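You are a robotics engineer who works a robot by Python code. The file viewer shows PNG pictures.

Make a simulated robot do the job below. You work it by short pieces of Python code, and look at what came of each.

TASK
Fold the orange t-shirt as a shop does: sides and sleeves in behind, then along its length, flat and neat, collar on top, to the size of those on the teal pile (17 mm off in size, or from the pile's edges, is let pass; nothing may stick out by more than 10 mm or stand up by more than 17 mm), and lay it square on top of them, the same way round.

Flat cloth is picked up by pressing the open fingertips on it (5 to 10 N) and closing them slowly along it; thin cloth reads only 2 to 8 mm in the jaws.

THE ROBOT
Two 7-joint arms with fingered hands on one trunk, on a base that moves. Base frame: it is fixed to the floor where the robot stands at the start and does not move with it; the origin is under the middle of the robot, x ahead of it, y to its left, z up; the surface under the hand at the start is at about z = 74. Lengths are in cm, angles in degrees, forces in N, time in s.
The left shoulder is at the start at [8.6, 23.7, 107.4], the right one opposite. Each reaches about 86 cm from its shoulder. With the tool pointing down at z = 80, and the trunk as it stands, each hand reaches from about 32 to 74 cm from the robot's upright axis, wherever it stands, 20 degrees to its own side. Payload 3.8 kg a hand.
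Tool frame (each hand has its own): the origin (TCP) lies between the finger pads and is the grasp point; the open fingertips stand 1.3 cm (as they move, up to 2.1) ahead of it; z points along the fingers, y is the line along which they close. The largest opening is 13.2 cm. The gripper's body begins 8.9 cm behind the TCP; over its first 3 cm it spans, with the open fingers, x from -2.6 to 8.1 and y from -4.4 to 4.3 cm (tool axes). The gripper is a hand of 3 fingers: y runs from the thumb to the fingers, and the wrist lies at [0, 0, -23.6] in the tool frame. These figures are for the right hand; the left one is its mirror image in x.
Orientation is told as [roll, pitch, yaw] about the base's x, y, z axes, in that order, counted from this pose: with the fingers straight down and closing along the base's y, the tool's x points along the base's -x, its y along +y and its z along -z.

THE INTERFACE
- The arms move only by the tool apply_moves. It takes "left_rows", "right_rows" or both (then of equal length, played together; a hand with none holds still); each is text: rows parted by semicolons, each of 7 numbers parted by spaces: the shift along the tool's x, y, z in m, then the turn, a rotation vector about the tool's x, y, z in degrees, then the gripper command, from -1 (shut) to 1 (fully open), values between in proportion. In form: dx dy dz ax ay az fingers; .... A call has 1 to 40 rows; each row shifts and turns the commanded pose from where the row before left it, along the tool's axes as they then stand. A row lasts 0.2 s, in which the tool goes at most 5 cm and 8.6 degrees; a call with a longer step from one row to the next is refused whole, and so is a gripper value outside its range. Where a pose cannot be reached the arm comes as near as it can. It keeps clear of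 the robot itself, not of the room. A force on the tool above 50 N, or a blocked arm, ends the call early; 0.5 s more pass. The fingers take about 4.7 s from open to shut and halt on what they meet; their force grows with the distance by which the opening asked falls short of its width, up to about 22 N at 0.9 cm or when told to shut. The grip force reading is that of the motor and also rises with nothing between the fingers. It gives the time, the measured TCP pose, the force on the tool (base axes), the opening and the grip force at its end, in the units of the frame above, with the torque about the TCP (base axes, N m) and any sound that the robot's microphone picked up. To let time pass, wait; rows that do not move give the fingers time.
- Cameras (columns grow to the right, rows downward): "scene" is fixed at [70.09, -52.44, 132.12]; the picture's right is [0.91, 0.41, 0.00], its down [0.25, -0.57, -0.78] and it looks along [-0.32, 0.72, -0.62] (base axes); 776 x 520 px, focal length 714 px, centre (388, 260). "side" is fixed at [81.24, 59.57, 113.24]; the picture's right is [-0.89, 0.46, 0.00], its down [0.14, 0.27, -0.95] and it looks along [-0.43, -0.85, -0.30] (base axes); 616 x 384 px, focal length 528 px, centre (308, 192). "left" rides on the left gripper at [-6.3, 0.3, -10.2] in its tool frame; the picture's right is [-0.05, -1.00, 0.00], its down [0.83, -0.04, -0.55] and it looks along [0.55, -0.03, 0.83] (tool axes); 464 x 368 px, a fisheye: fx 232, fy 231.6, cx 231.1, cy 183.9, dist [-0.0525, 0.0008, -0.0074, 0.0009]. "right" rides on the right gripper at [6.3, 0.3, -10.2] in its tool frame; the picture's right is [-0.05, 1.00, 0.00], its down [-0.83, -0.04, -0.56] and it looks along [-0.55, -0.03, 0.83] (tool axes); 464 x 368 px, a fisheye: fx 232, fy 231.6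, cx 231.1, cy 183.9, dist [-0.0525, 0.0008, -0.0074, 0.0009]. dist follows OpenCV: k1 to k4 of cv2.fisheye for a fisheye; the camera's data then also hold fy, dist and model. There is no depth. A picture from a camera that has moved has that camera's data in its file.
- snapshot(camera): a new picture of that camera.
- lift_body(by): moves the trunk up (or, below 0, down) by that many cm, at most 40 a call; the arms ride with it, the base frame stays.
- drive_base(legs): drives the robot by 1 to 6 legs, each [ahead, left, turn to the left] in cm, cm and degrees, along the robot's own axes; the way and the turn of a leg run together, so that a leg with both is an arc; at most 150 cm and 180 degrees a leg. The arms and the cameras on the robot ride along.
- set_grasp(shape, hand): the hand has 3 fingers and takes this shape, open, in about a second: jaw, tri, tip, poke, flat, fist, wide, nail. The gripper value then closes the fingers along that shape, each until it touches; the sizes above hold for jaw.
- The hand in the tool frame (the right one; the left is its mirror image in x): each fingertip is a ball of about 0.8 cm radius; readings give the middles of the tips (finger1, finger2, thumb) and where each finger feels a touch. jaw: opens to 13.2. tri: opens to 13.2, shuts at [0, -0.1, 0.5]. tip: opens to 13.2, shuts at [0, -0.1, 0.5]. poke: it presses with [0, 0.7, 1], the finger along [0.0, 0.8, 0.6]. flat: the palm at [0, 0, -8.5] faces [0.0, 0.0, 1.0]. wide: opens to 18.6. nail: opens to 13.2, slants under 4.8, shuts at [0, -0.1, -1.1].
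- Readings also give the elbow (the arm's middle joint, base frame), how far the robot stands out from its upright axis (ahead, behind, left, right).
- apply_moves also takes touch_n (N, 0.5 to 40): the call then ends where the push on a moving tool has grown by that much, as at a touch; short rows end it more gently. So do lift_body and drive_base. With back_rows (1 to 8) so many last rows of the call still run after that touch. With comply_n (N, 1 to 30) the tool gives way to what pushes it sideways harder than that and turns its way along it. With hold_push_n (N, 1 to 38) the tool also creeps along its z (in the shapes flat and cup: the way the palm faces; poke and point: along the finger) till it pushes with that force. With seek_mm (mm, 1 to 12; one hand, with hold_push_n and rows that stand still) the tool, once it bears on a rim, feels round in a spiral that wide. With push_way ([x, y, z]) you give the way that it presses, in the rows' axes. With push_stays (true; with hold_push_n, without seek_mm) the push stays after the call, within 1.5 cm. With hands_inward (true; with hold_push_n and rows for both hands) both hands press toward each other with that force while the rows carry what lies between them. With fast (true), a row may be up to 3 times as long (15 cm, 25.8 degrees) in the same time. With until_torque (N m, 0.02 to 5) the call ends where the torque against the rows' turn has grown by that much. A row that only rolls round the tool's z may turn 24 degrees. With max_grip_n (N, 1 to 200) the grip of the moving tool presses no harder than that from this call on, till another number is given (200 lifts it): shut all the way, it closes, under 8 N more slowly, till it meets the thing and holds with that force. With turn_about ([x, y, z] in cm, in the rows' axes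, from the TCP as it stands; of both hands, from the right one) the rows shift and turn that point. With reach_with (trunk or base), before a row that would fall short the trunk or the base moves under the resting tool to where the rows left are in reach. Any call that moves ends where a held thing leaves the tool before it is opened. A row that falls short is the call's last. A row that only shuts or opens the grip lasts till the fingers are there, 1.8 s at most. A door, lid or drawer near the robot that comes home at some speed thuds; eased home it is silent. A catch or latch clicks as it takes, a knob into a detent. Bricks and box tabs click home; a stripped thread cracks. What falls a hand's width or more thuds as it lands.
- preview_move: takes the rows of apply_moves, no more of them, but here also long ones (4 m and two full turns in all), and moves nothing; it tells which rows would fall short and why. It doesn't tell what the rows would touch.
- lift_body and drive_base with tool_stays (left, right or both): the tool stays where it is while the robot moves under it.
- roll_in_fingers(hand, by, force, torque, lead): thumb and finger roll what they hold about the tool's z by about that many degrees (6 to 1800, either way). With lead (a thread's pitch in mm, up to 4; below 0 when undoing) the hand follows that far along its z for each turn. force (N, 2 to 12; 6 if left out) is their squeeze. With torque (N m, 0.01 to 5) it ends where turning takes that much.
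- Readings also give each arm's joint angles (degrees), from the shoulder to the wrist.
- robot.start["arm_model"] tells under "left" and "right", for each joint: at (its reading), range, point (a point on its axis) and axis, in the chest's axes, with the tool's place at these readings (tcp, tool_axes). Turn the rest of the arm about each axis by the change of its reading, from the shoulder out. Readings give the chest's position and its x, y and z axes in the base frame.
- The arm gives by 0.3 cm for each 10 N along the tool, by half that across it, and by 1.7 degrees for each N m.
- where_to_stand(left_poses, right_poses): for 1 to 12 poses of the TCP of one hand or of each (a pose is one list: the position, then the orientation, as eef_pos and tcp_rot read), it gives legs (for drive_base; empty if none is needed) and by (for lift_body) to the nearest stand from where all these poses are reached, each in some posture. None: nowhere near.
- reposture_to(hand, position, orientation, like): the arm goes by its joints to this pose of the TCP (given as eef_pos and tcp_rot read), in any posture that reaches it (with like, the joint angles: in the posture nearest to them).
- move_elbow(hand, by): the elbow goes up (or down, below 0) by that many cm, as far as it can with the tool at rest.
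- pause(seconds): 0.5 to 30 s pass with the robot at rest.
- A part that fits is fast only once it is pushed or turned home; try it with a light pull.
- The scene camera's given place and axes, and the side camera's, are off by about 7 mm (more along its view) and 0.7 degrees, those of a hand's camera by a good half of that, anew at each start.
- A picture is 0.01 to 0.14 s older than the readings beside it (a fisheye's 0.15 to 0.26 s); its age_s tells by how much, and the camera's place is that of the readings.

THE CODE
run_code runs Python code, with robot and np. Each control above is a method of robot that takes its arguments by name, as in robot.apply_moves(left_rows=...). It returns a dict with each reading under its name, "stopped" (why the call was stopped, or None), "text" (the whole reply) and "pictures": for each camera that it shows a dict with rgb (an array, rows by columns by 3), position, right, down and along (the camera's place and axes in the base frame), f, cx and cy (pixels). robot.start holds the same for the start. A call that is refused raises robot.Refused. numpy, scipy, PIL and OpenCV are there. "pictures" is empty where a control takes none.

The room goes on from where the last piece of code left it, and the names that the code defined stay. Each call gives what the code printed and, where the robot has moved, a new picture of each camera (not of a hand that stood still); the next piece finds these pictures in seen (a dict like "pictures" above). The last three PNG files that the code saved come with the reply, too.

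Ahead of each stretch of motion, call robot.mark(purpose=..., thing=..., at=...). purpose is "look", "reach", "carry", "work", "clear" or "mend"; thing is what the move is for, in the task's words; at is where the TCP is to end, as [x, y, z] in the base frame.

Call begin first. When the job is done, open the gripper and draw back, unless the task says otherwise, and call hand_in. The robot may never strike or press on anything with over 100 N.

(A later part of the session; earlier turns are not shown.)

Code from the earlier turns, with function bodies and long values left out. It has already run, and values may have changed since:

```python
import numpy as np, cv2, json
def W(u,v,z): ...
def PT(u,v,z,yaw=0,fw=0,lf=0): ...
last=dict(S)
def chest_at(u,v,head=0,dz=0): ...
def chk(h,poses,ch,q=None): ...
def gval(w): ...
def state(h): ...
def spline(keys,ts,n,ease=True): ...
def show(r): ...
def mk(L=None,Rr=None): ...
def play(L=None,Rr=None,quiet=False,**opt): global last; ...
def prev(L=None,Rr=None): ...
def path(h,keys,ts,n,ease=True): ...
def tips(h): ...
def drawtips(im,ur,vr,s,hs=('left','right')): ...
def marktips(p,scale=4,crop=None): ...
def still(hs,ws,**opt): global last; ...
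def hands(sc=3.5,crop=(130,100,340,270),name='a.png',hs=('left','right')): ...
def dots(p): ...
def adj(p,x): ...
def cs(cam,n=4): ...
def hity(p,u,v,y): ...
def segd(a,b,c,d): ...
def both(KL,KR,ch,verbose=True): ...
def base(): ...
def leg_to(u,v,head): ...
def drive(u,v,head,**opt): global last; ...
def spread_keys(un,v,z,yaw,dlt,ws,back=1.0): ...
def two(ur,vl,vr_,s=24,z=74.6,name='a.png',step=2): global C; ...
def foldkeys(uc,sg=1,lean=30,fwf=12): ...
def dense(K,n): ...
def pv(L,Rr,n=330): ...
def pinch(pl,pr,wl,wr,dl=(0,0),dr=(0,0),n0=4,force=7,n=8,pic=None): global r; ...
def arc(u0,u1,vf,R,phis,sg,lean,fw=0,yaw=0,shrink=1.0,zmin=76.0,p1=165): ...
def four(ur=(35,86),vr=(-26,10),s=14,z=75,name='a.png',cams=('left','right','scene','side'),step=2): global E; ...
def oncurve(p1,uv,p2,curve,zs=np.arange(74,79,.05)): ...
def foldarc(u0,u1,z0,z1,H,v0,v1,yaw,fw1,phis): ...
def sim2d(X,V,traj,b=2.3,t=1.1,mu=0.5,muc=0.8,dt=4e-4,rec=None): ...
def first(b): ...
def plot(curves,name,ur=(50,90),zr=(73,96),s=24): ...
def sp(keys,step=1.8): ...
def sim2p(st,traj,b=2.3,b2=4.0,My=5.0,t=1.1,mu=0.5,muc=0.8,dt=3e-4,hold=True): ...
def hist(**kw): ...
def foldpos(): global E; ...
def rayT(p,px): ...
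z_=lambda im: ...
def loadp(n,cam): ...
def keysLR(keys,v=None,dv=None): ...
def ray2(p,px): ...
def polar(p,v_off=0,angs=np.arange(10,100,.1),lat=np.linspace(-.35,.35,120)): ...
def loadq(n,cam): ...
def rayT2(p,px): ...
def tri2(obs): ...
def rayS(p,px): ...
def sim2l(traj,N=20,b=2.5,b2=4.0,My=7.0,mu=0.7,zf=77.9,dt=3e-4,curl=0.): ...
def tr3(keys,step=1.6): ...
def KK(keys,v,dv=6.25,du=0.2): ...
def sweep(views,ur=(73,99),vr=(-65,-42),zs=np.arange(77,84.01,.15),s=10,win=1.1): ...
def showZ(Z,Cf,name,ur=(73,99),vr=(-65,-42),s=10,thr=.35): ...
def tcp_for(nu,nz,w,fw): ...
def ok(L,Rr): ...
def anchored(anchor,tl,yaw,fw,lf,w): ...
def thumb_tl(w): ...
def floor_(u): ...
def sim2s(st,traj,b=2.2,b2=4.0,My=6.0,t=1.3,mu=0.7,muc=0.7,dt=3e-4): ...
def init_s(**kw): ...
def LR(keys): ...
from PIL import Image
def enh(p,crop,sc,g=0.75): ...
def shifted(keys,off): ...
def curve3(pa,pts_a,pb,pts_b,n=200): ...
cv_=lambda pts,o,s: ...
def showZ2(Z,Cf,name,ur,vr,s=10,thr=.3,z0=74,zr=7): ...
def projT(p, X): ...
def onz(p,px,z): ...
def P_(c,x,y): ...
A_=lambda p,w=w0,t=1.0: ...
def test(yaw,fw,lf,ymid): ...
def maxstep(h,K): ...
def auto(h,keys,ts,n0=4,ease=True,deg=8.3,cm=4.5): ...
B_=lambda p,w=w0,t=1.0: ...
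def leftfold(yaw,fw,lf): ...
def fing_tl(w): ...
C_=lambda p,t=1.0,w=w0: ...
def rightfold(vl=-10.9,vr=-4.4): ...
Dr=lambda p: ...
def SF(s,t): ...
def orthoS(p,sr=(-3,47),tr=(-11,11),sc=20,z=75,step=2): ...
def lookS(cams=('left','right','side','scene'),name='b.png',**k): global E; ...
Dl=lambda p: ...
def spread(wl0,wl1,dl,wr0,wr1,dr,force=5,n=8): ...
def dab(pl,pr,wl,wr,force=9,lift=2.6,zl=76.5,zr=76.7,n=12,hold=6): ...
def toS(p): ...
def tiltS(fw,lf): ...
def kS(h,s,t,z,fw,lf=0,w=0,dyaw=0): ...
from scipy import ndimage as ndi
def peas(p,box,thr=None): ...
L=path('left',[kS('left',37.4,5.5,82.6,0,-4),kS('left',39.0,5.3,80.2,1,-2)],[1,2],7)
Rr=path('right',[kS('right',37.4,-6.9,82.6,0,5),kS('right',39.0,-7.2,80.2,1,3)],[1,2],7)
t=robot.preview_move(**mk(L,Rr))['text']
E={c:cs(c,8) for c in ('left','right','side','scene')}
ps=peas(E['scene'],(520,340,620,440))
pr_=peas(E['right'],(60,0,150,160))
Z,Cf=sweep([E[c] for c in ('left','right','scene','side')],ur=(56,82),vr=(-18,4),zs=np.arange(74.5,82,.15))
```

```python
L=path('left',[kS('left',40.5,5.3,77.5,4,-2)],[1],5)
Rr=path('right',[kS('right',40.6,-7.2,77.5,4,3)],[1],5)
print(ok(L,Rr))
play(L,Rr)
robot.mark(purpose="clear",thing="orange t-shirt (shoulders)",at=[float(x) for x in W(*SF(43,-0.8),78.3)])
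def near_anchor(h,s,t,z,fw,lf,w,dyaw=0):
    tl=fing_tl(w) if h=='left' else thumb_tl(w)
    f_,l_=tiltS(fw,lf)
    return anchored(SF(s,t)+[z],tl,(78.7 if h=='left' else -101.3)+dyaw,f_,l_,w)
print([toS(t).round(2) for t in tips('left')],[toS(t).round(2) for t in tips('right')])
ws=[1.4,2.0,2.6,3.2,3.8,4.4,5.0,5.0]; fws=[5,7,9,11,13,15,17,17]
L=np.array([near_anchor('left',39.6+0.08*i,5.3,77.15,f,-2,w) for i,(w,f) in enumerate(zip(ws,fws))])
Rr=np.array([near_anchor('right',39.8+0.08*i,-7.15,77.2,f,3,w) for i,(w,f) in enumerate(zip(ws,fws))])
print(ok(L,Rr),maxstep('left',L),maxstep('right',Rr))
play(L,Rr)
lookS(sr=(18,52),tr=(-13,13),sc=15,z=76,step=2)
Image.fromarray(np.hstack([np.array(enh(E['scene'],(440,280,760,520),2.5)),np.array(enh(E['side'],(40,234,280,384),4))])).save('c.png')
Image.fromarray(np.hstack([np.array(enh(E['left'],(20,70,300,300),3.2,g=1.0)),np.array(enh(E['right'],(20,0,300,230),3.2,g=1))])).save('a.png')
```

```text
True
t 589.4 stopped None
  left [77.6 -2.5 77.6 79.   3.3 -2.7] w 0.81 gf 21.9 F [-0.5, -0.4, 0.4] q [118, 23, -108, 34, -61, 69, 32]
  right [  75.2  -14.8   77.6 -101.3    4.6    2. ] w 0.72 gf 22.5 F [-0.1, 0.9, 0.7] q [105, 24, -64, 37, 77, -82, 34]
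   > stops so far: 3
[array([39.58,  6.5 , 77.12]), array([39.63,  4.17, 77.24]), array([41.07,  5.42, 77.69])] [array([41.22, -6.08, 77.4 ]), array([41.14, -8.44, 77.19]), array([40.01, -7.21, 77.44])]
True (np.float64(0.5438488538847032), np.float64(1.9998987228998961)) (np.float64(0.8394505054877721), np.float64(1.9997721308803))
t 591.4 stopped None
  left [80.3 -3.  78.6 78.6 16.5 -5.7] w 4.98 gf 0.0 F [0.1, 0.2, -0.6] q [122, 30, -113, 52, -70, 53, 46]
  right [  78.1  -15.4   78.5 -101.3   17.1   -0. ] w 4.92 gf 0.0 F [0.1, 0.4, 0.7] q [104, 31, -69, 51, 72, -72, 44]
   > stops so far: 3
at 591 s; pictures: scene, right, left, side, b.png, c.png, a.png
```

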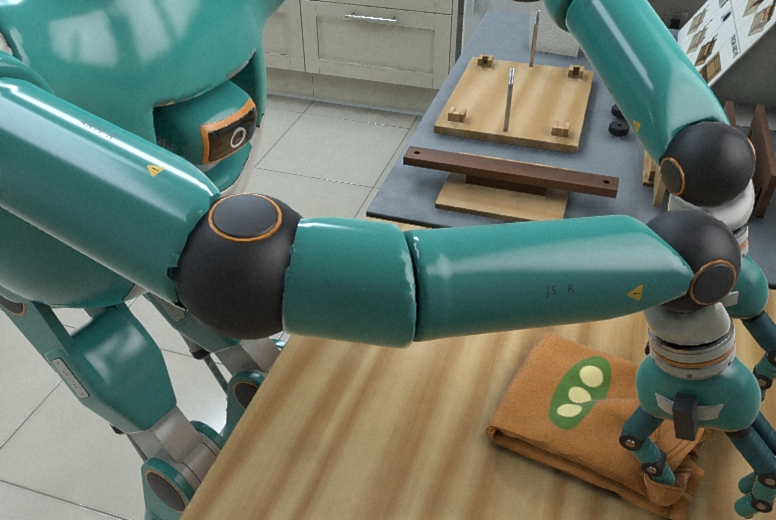

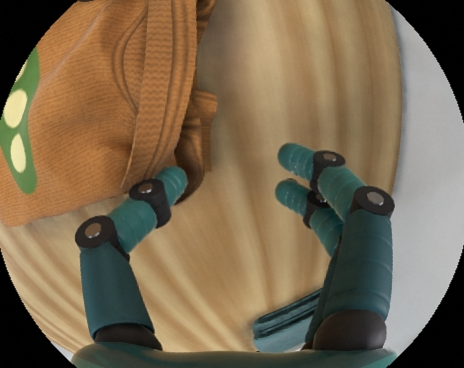

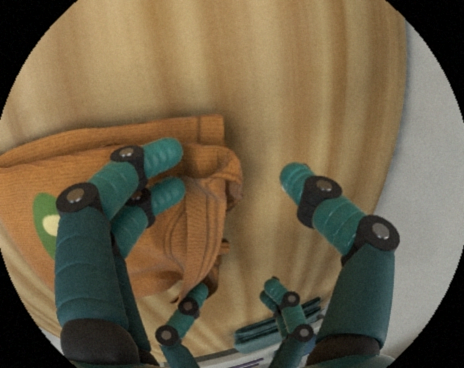

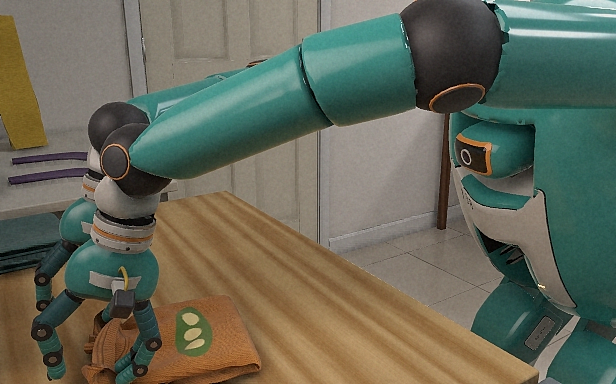

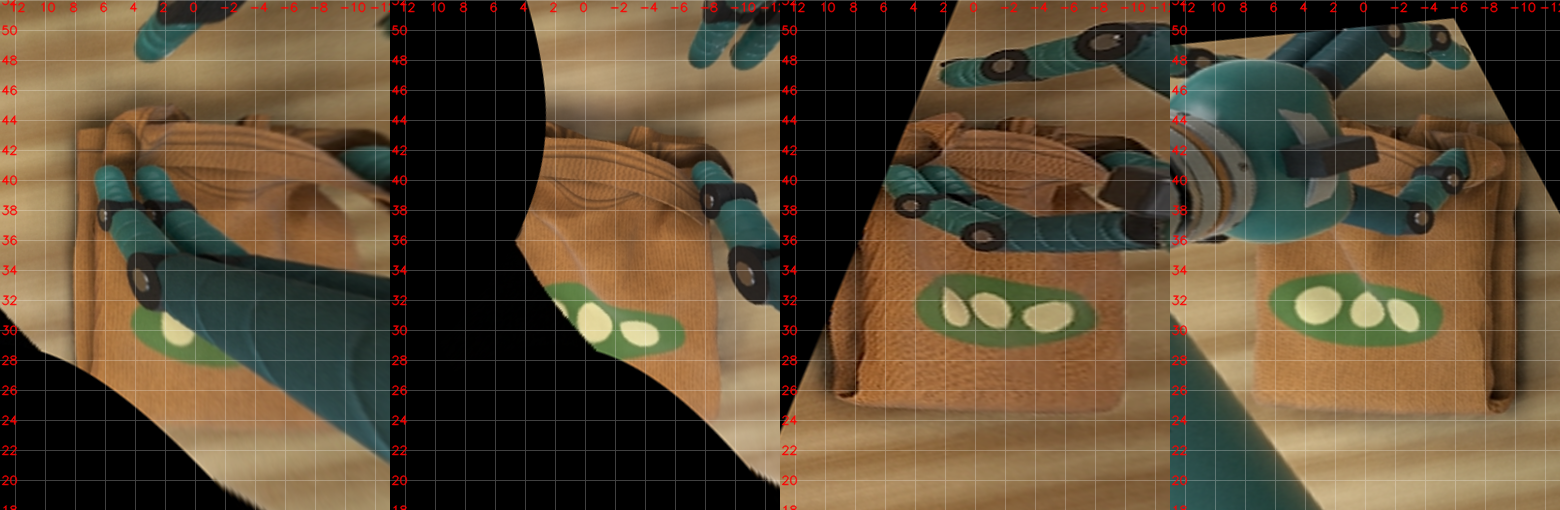

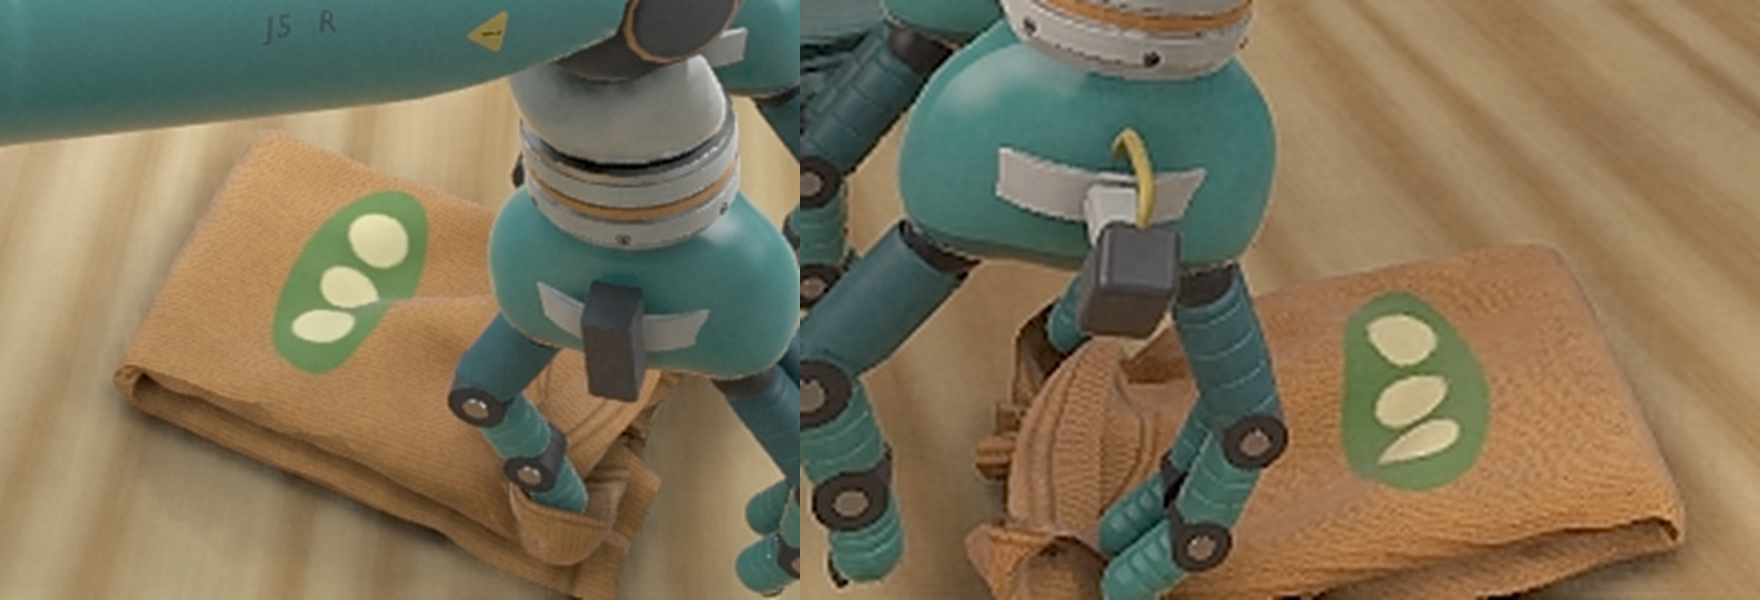

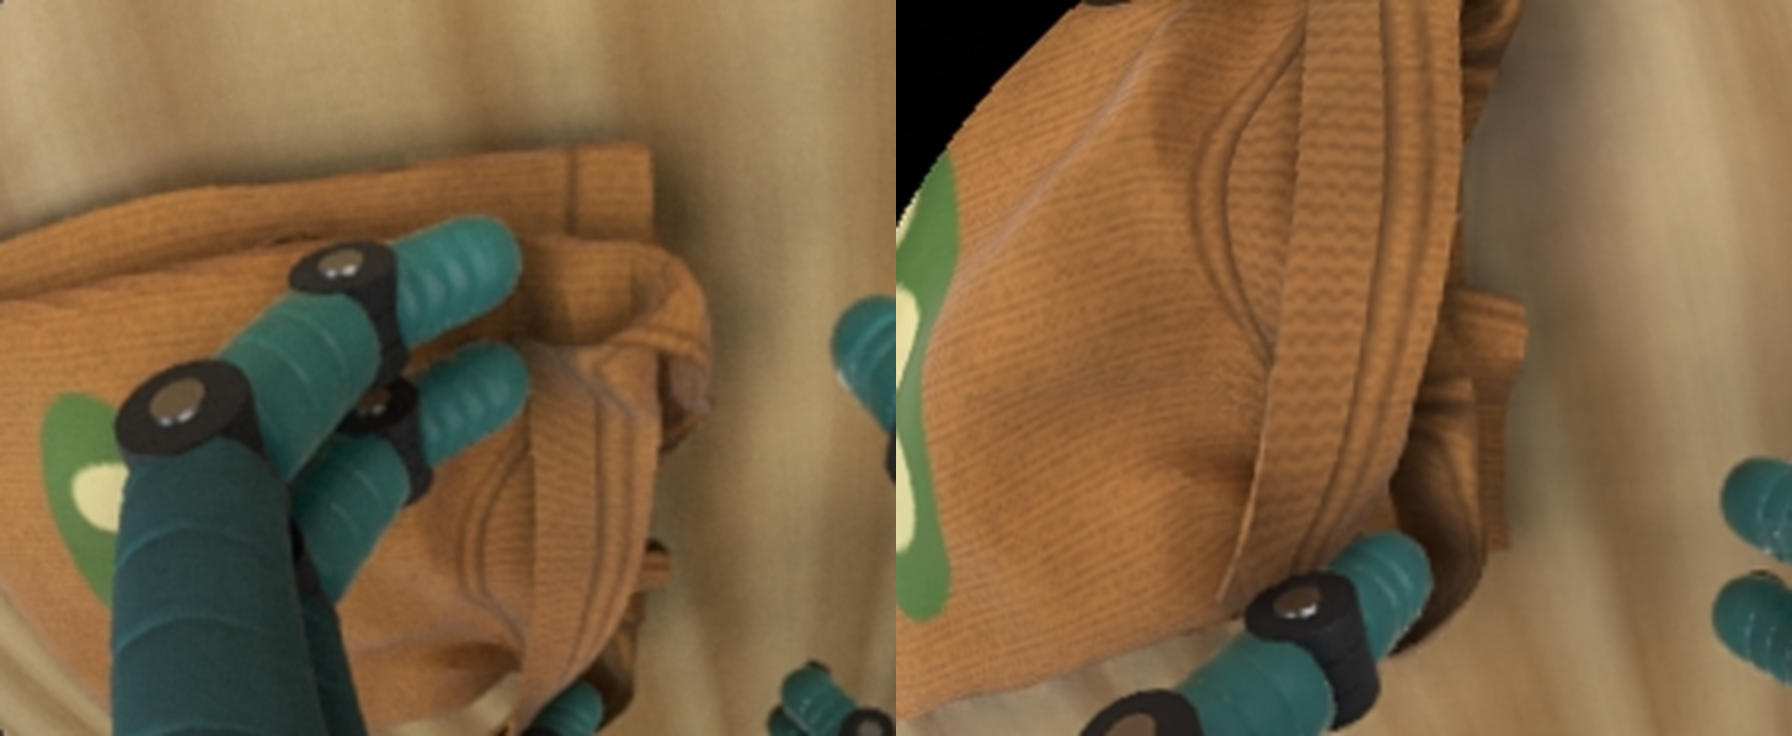

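```python
robot.mark(purpose="work",thing="orange t-shirt (collar, stroke it forward)",at=[float(x) for x in W(*SF(48,5),79.6)])
n=10; fs=np.linspace(0,1,n+1)[1:]; e_=0.5-0.5*np.cos(np.pi*fs)
L=np.array([near_anchor('left',40.16+5.2*f,5.3-0.3*f,77.15+0.6*f**2,17+9*f,-2,5) for f in e_])
Rr=np.array([near_anchor('right',40.36+1.4*f,-7.15-0.3*f,77.2+4.2*f,17+2*f,3,5) for f in e_])
t=robot.preview_move(**mk(L,Rr))['text']; print(t[:200])
def look3(z=76,sr=(18,52)):
    lookS(sr=sr,tr=(-13,13),sc=15,z=z,step=2)
    Image.fromarray(np.hstack([np.array(enh(E['scene'],(440,280,760,520),2.5)),np.array(enh(E['side'],(40,234,280,384),4))])).save('c.png')
if 'every row' in t:
    play(L,Rr); look3()
    Image.fromarray(np.hstack([np.array(enh(E['left'],(0,70,280,300),3.2,g=1.0)),np.array(enh(E['right'],(0,0,280,230),3.2,g=1))])).save('a.png')
```

```text
every row is in reach
left fingertips at the last pose, as now bent (base frame): [[82.3, 6.6, 77.6], [82.1, 4.2, 77.7], [88.2, 4.9, 80.7]]
right fingertips at the last pose, as now bent (base frame):
t 593.7 stopped None
  left [85.  -4.4 79.5 78.6 24.8 -6.7] w 4.98 gf 0.0 F [-0.3, 0.0, -0.6] q [120, 25, -114, 42, -74, 48, 44]
  right [  79.4  -15.9   82.8 -101.5   19.1   -1.1] w 4.92 gf 0.0 F [0.2, 0.5, 0.8] q [107, 32, -68, 51, 72, -74, 43]
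   > stops so far: 3
at 594 s; pictures: scene, right, left, side, b.png, c.png, a.png
```

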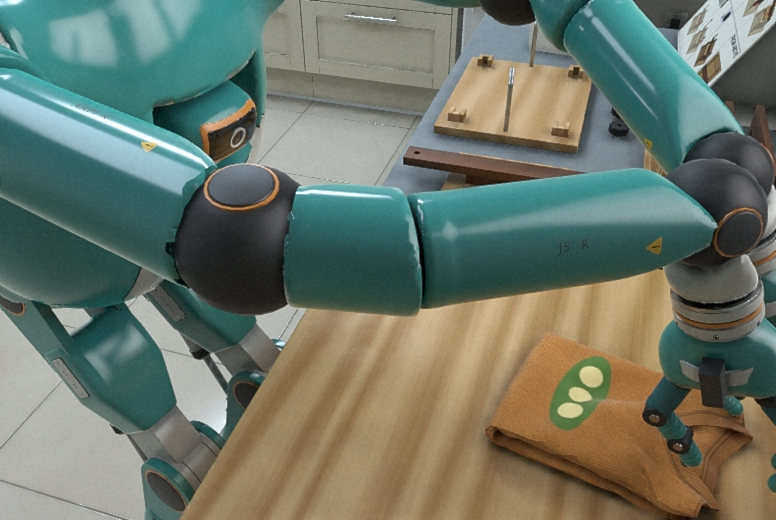

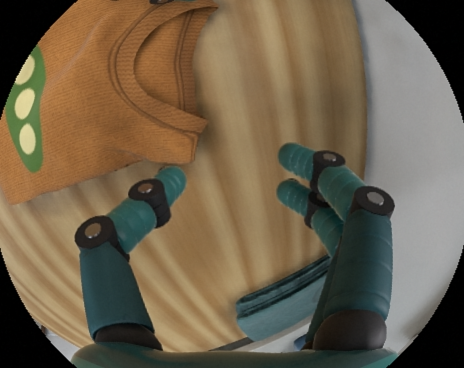

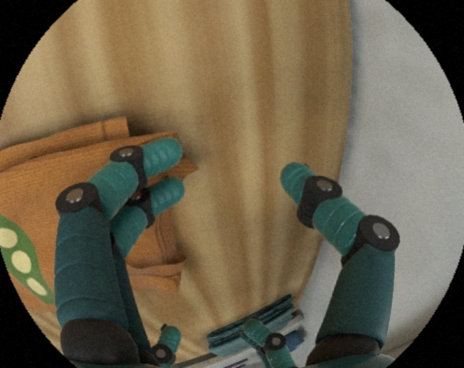

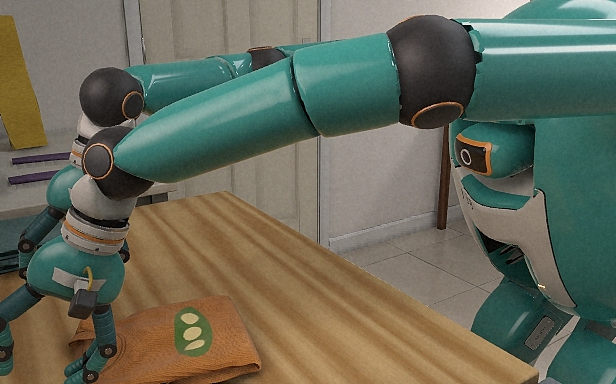

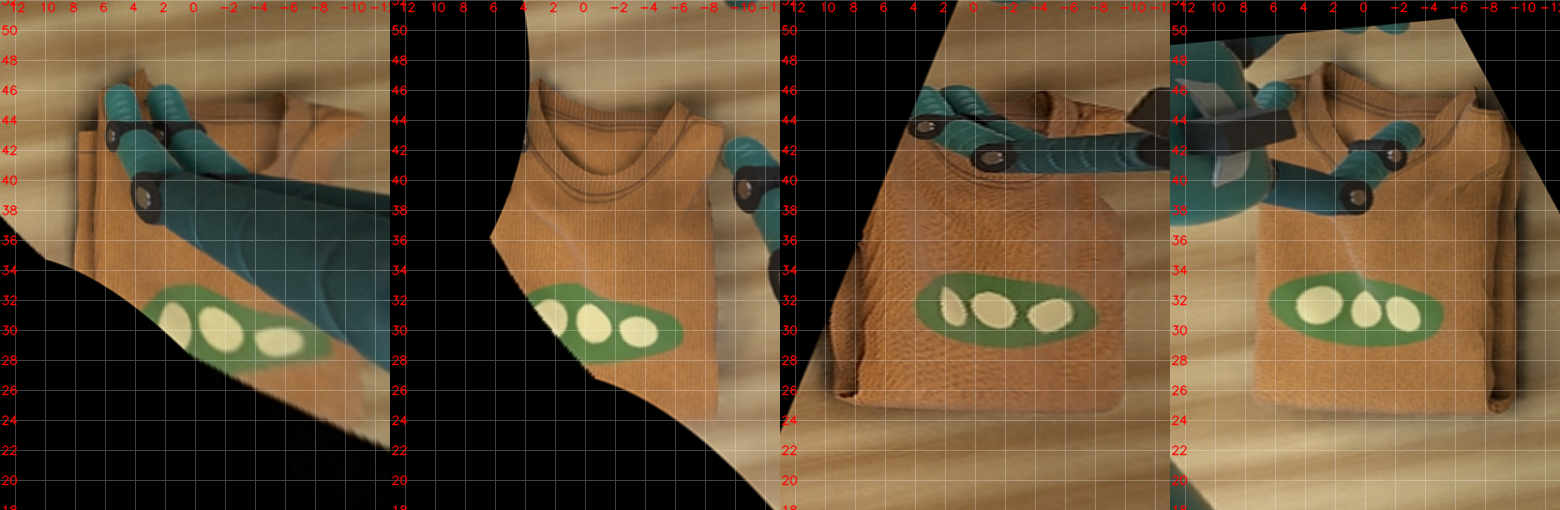

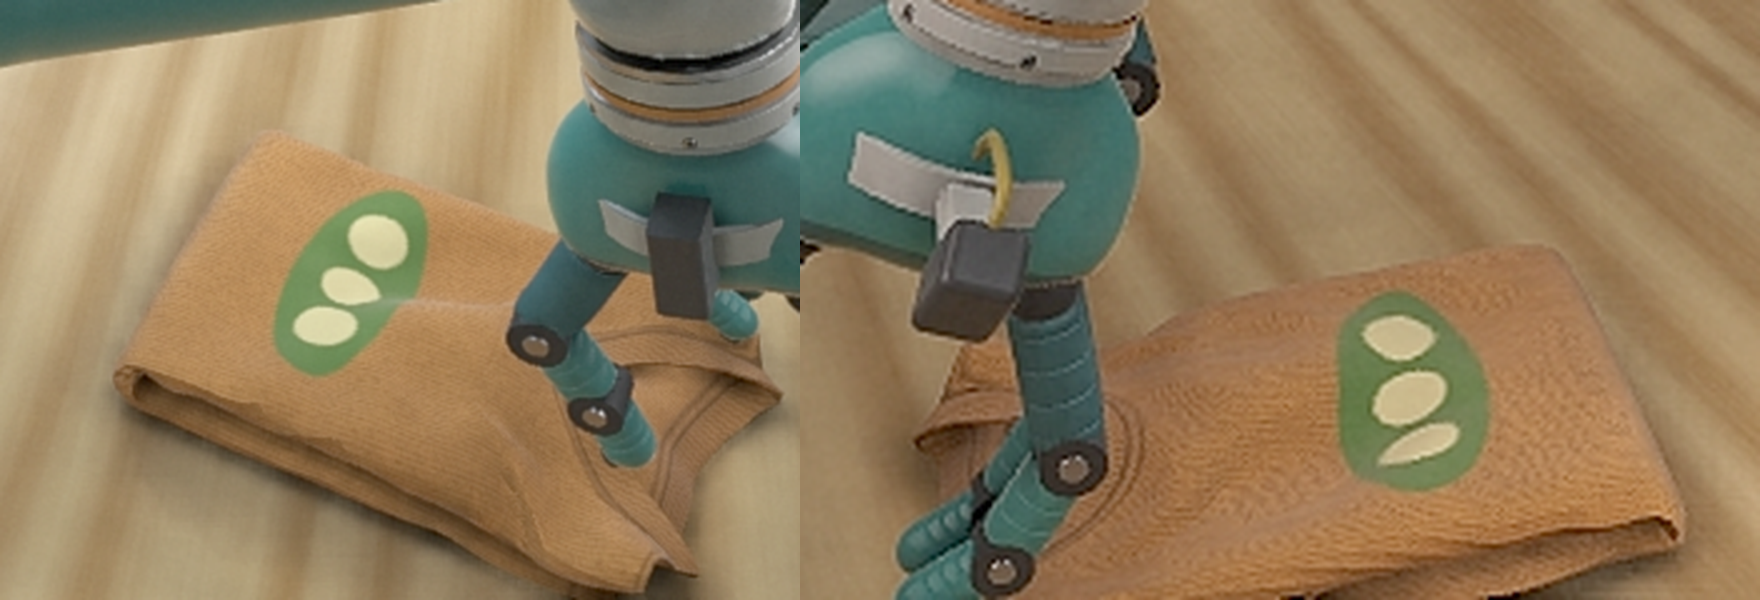

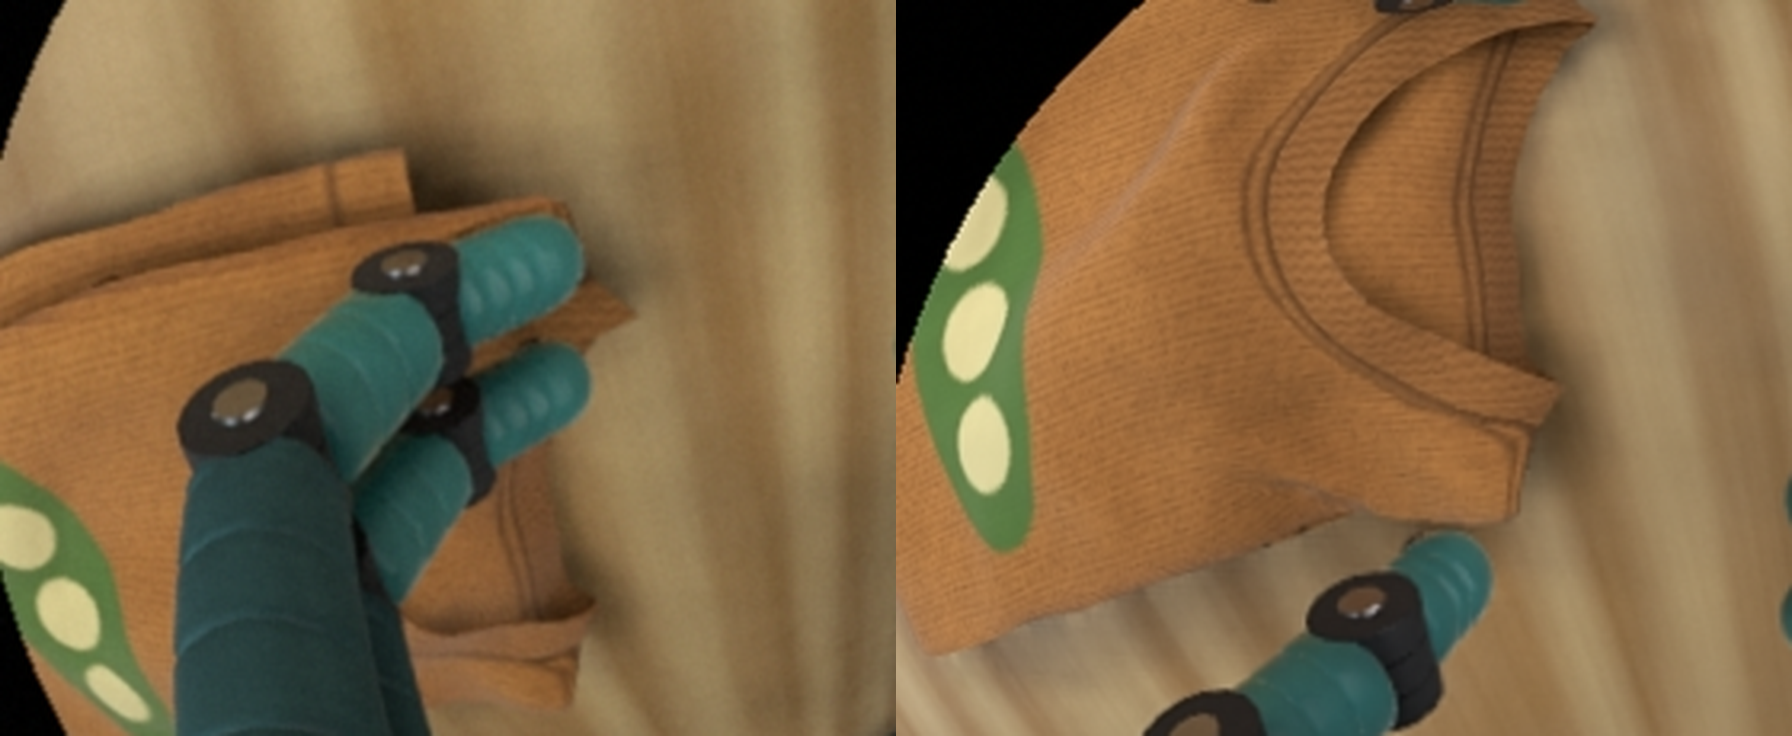

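```python
E={c:cs(c,8) for c in ('left','right','side','scene')}
def peas2(p,box):
    a=np.asarray(p['rgb']).astype(float); x0,y0,x1,y1=box; b=cv2.resize(a[y0:y1,x0:x1],None,fx=4,fy=4,interpolation=cv2.INTER_CUBIC)
    g=(b[...,1]>1.03*b[...,0])&(b[...,1]>1.25*b[...,2]); hull=np.zeros(g.shape,np.uint8)
    lab,n=ndi.label(g); k=np.argmax(np.bincount(lab.ravel())[1:])+1
    pts=np.argwhere(lab==k)[:,::-1].astype(np.int32); cv2.fillConvexPoly(hull,cv2.convexHull(pts),1)
    gl=np.median(b[...,1][lab==k]); m=(b[...,1]>gl*1.42)&(b[...,1]>0.85*b[...,0])&(hull>0)
    m=ndi.binary_opening(m,iterations=4)
    lab,n=ndi.label(m); sz=np.bincount(lab.ravel())[1:]; idx=np.argsort(-sz)[:3]+1
    c=[(np.array(ndi.center_of_mass(lab==i))[::-1]+.5)/4-.5+[x0,y0] for i in idx]
    return sorted(c,key=lambda q:q[1])
ps=peas2(E['scene'],(530,340,630,445)); pr_=peas2(E['right'],(0,35,60,185)); pd=peas2(E['side'],(165,298,222,365))[::-1]; pl_=peas2(E['left'],(0,205,70,315))
print(ps,pr_,pd,pl_)
for i in range(3):
    for nm,obs in (('sc-sd',[(E['scene'],ps[i]),(E['side'],pd[i])]),('all',[(E['scene'],ps[i]),(E['side'],pd[i]),(E['right'],pr_[i])])):
        x,e=tri2(obs); print(i,nm,toS(x).round(1),e)
Image.fromarray(np.array(enh(E['scene'],(470,320,770,520),5,g=1.0))).save('c.png')
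Image.fromarray(np.array(enh(E['side'],(60,274,280,384),7,g=.8))).save('a.png')
```

```text
[array([590.77, 375.93]), array([579.07, 394.35]), array([569.62, 409.82])] [array([25.47, 71.06]), array([ 24.1 , 102.98]), array([ 27.04, 138.69])] [array([195.  , 344.42]), array([191.88, 332.92]), array([189.23, 317.96])] [array([  7.09, 237.72]), array([ 21.12, 261.34]), array([ 35.89, 286.22])]
0 sc-sd [31.6  2.4 76.6] [0.06, 0.06]
0 all [31.6  2.1 76.7] [0.23, 0.19, 0.28]
1 sc-sd [31.4 -0.6 76.5] [0.04, 0.04]
1 all [31.2 -0.6 76.6] [0.11, 0.25, 0.35]
2 sc-sd [31.2 -3.4 76.9] [0.03, 0.03]
2 all [31.1 -3.4 77.1] [0.13, 0.2, 0.32]
at 594 s; pictures: c.png, a.png
```

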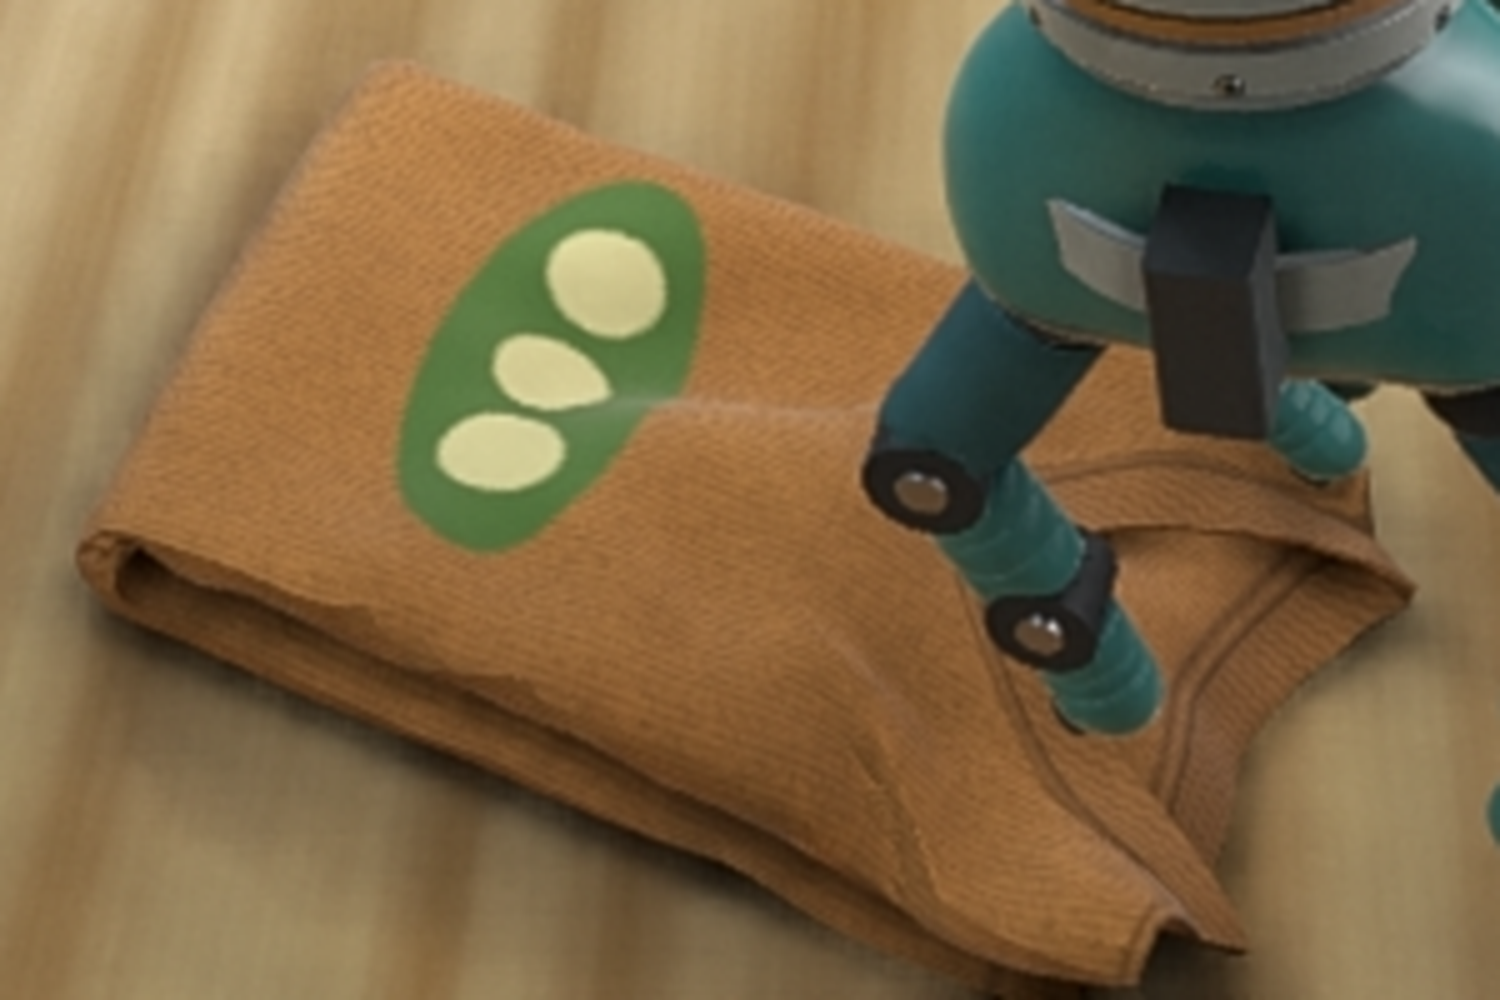

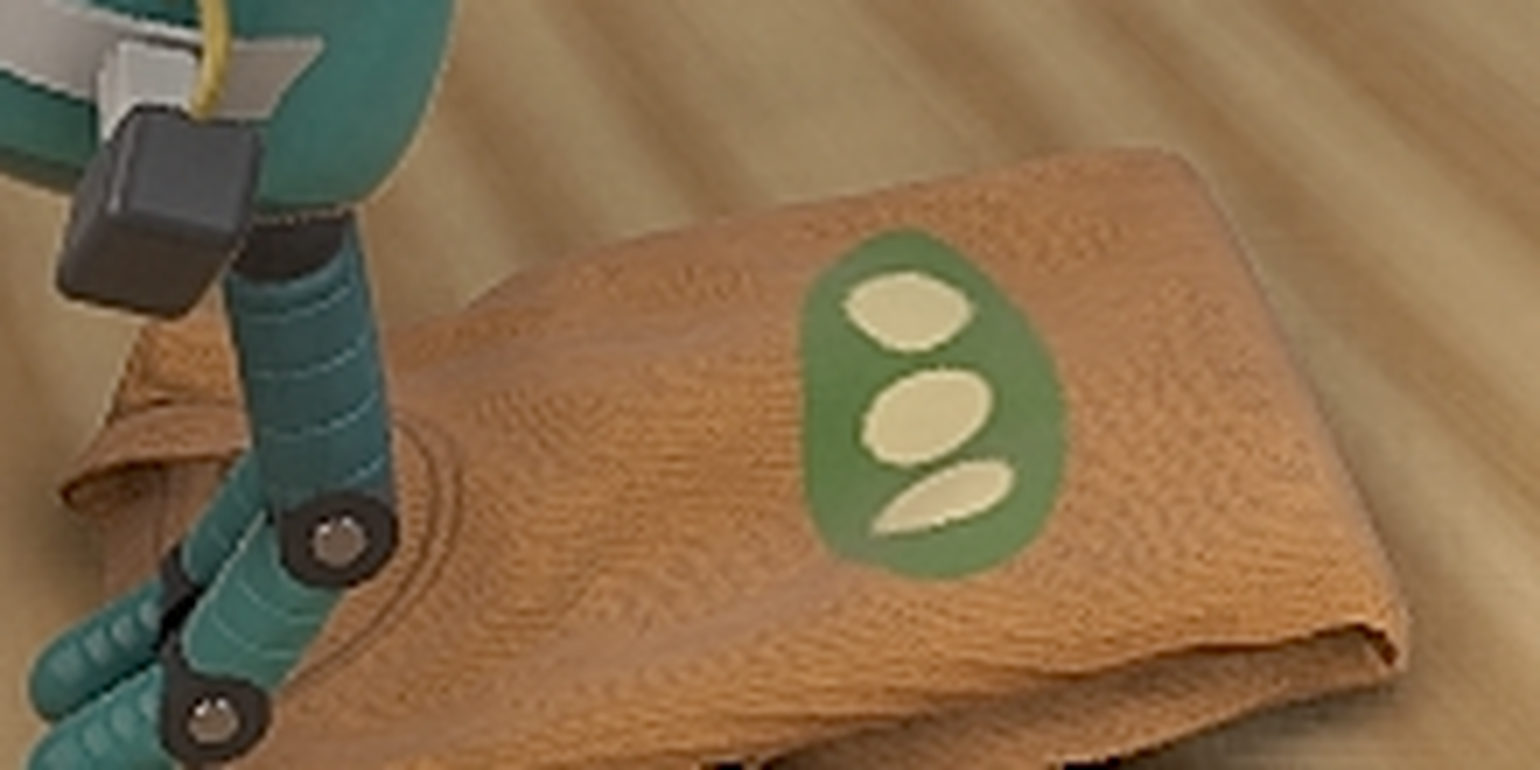

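```python
ql=np.array(last['left_joint angles']); qr=np.array(last['right_joint angles'])
b=base(); ch0=chest_at(*b,dz=0.4); ch1=chest_at(16.75,-41.5,0,dz=0.4)
for h,q0,sg,yaws in (('left',ql,1,(168.7,-11.3)),('right',qr,-1,(-11.3,-191.3))):
    for yaw in yaws:
        y0=78.7 if h=='left' else -101.3
        print('---',h,yaw)
        t0=5.75 if h=='left' else -7.35; t1=3.7 if h=='left' else -5.3
        P=[PT(*SF(42,t0),82,(y0+yaw)/2,*tiltS(12,-sg*5)),PT(*SF(41,t0),75.8,yaw,*tiltS(6,-sg*9)),PT(*SF(41,t1),75.8,yaw,*tiltS(6,-sg*22)),PT(*SF(26,t1),96,yaw,*tiltS(30,-sg*22))]
        q=chk(h,P,ch0,q0)
        vv=-52.9+sg*4.5
        for fw in (15,25):
            P=[PT(77,vv,96,yaw+14.3,30,-sg*22),PT(89.5,vv,80,yaw+14.3,fw,-sg*20),PT(89.5,vv+sg*2.2,80,yaw+14.3,fw,-sg*10)]
            chk(h,P,ch1,q)
```

```text
--- left 168.7
left [79. -2. 82.] q [ 126   32 -114   52  -60   58   84] err 0.0 0.0 elb [ 54  20 114]
left [78. -2. 76.] q [ 119   28 -115   42  -51   58  119] err 0.0 0.0 elb [ 54  19 109]
left [78. -4. 76.] q [ 114   32 -107   44  -45   53  111] err 0.0 0.0 elb [ 55  22 107]
left [63. -1. 96.] q [  94   56  -44  120 -114   84  170] err 0.0 0.0 elb [ 53  37 104]
left [ 77. -48.  96.] q [ 104   36  -52   95 -121   82  170] err 0.0 0.0 elb [ 57 -13 105]
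left [ 90. -48.  80.] q [ 111    7  -46   12 -109   64  117] err 0.2 0.2 elb [ 56 -29 105]
left [ 90. -46.  80.] q [ 113    6  -55   11 -110   68  120] err 0.5 0.6 elb [ 55 -30 105]
left [ 77. -48.  96.] q [ 104   36  -52   95 -121   82  170] err 0.0 0.0 elb [ 57 -13 105]
left [ 90. -48.  80.] q [ 101   19  -55   46 -118   60  139] err 0.0 0.0 elb [ 57 -22 100]
left [ 90. -46.  80.] q [ 104   18  -59   44 -122   67  141] err 0.0 0.0 elb [ 57 -23 102]
--- left -11.3
left [79. -2. 82.] q [ 123   33 -105   52  -69   61   -4] err 0.0 0.0 elb [ 54  21 112]
left [78. -2. 76.] q [113  30 -99  42 -67  63 -58] err 0.0 0.0 elb [ 54  20 107]
left [78. -4. 76.] q [109  33 -91  44 -62  58 -64] err 0.0 0.0 elb [ 55  23 105]
left [63. -1. 96.] q [ 118   66  -76  121 -106   62   -2] err 0.0 0.0 elb [ 52  39 115]
left [ 77. -48.  96.] q [ 122   44  -78   96 -107   63   -2] err 0.0 0.0 elb [ 57 -11 115]
left [ 90. -48.  80.] q [112   8 -65  12 -90  62 -63] err 0.2 0.2 elb [ 56 -29 105]
left [ 90. -46.  80.] q [115   7 -73  11 -92  66 -59] err 0.5 0.6 elb [ 55 -30 105]
left [ 77. -48.  96.] q [ 122   44  -78   96 -107   63   -2] err 0.0 0.0 elb [ 57 -11 115]
left [ 90. -48.  80.] q [108  23 -77  47 -99  51 -38] err 0.0 0.0 elb [ 57 -21 104]
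left [ 90. -46.  80.] q [ 112   21  -81   44 -102   58  -35] err 0.0 0.0 elb [ 57 -23 105]
--- right -11.3
right [ 77. -15.  82.] q [107  34 -68  53  78 -78  -2] err 0.0 0.0 elb [ 44 -29 105]
right [ 76. -15.  76.] q [102  30 -67  44  83 -75 -55] err 0.0 0.0 elb [ 44 -28 102]
right [ 76. -13.  76.] q [ 98  32 -60  45  89 -70 -61] err 0.0 0.0 elb [ 43 -29 100]
right [ 61. -10.  96.] q [ 95  58 -46 121  67 -82 -10] err 0.0 0.0 elb [ 37 -42 105]
right [ 77. -57.  96.] q [ 87  70 -39 109  77 -73 -35] err 0.0 0.0 elb [ 48 -88 106]
right [ 90. -57.  80.] q [ 93  42 -47  51  79 -72 -70] err 0.0 0.0 elb [ 55 -75 100]
right [ 89. -60.  80.] q [ 96  42 -52  52  73 -76 -66] err 0.0 0.0 elb [ 56 -75 102]
right [ 77. -57.  96.] q [ 87  70 -39 109  77 -73 -35] err 0.0 0.0 elb [ 48 -88 106]
right [ 90. -57.  80.] q [ 87  48 -48  67  74 -62 -61] err 0.0 0.0 elb [ 53 -79  99]
right [ 89. -60.  80.] q [ 90  49 -53  68  67 -67 -56] err 0.0 0.0 elb [ 54 -79 100]
--- right -191.3
right [ 77. -15.  82.] q [105  33 -63  53  74 -80  87] err 0.0 0.0 elb [ 44 -29 104]
right [ 76. -15.  76.] q [100  28 -59  43  76 -78 124] err 0.0 0.0 elb [ 44 -27 101]
right [ 76. -13.  76.] q [ 96  30 -53  45  82 -73 119] err 0.0 0.0 elb [ 43 -29  99]
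right [ 61. -10.  96.] q [ 90  53 -38 120  64 -88 168] err 0.0 0.0 elb [ 37 -41 102]
right [ 77. -57.  96.] q [ 82  65 -30 109  73 -80 143] err 0.0 0.0 elb [ 49 -87 102]
right [ 90. -57.  80.] q [ 91  40 -39  51  73 -76 109] err 0.0 0.0 elb [ 55 -75  99]
right [ 89. -60.  80.] q [ 93  40 -44  52  67 -79 113] err 0.0 0.0 elb [ 56 -74 100]
right [ 77. -57.  96.] q [ 82  65 -30 109  73 -80 143] err 0.0 0.0 elb [ 49 -87 102]
right [ 90. -57.  80.] q [ 84  45 -40  67  68 -66 118] err 0.0 0.0 elb [ 53 -78  97]
right [ 89. -60.  80.] q [ 87  46 -45  68  61 -71 122] err 0.0 0.0 elb [ 54 -78  98]
at 594 s; pictures: none, as the robot has not moved
```

```python
robot.mark(purpose="reach",thing="folded orange t-shirt (both sides, all layers)",at=[float(x) for x in W(*SF(40.8,-0.8),75.8)])
L=auto('left',[kS('left',46.5,6.0,82.5,22,-4,5,dyaw=-18),kS('left',40.8,6.0,80.5,6,-9,4.3,dyaw=-90)],[0.8,2.4],n0=16)
Rr=path('right',[kS('right',44,-7.8,83.3,17,4,5,dyaw=18),kS('right',40.8,-7.5,80.5,6,9,4.3,dyaw=90)],[0.8,2.4],len(L))
t=robot.preview_move(**mk(L,Rr))['text']; print(len(L),t[:200],maxstep('right',Rr))
if 'every row' in t:
    play(L,Rr); look3()
    hands(sc=2,crop=(0,0,464,368))
```

```text
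19 every row is in reach
left fingertips at the last pose, as now bent (base frame): [[79.4, 9.9, 79.6], [77.0, 10.1, 79.3], [77.5, 3.4, 80.6]]
right fingertips at the last pose, as now bent (base frame) (np.float64(0.5352629867008419), np.float64(7.877179725112985))
t 598.0 stopped None
  left [ 78.1  -1.8  80.5 -11.4   4.5 -10.3] w 4.35 gf 0.2 F [0.2, 0.2, -0.8] q [118, 34, -99, 48, -67, 65, -55]
  right [ 75.5 -15.1  80.4 -11.2   8.1   7.7] w 4.32 gf 0.1 F [0.6, 0.2, 1.3] q [105, 32, -66, 48, 84, -79, -53]
   > stops so far: 3
at 598 s; pictures: scene, right, left, side, b.png, c.png, a.png
```

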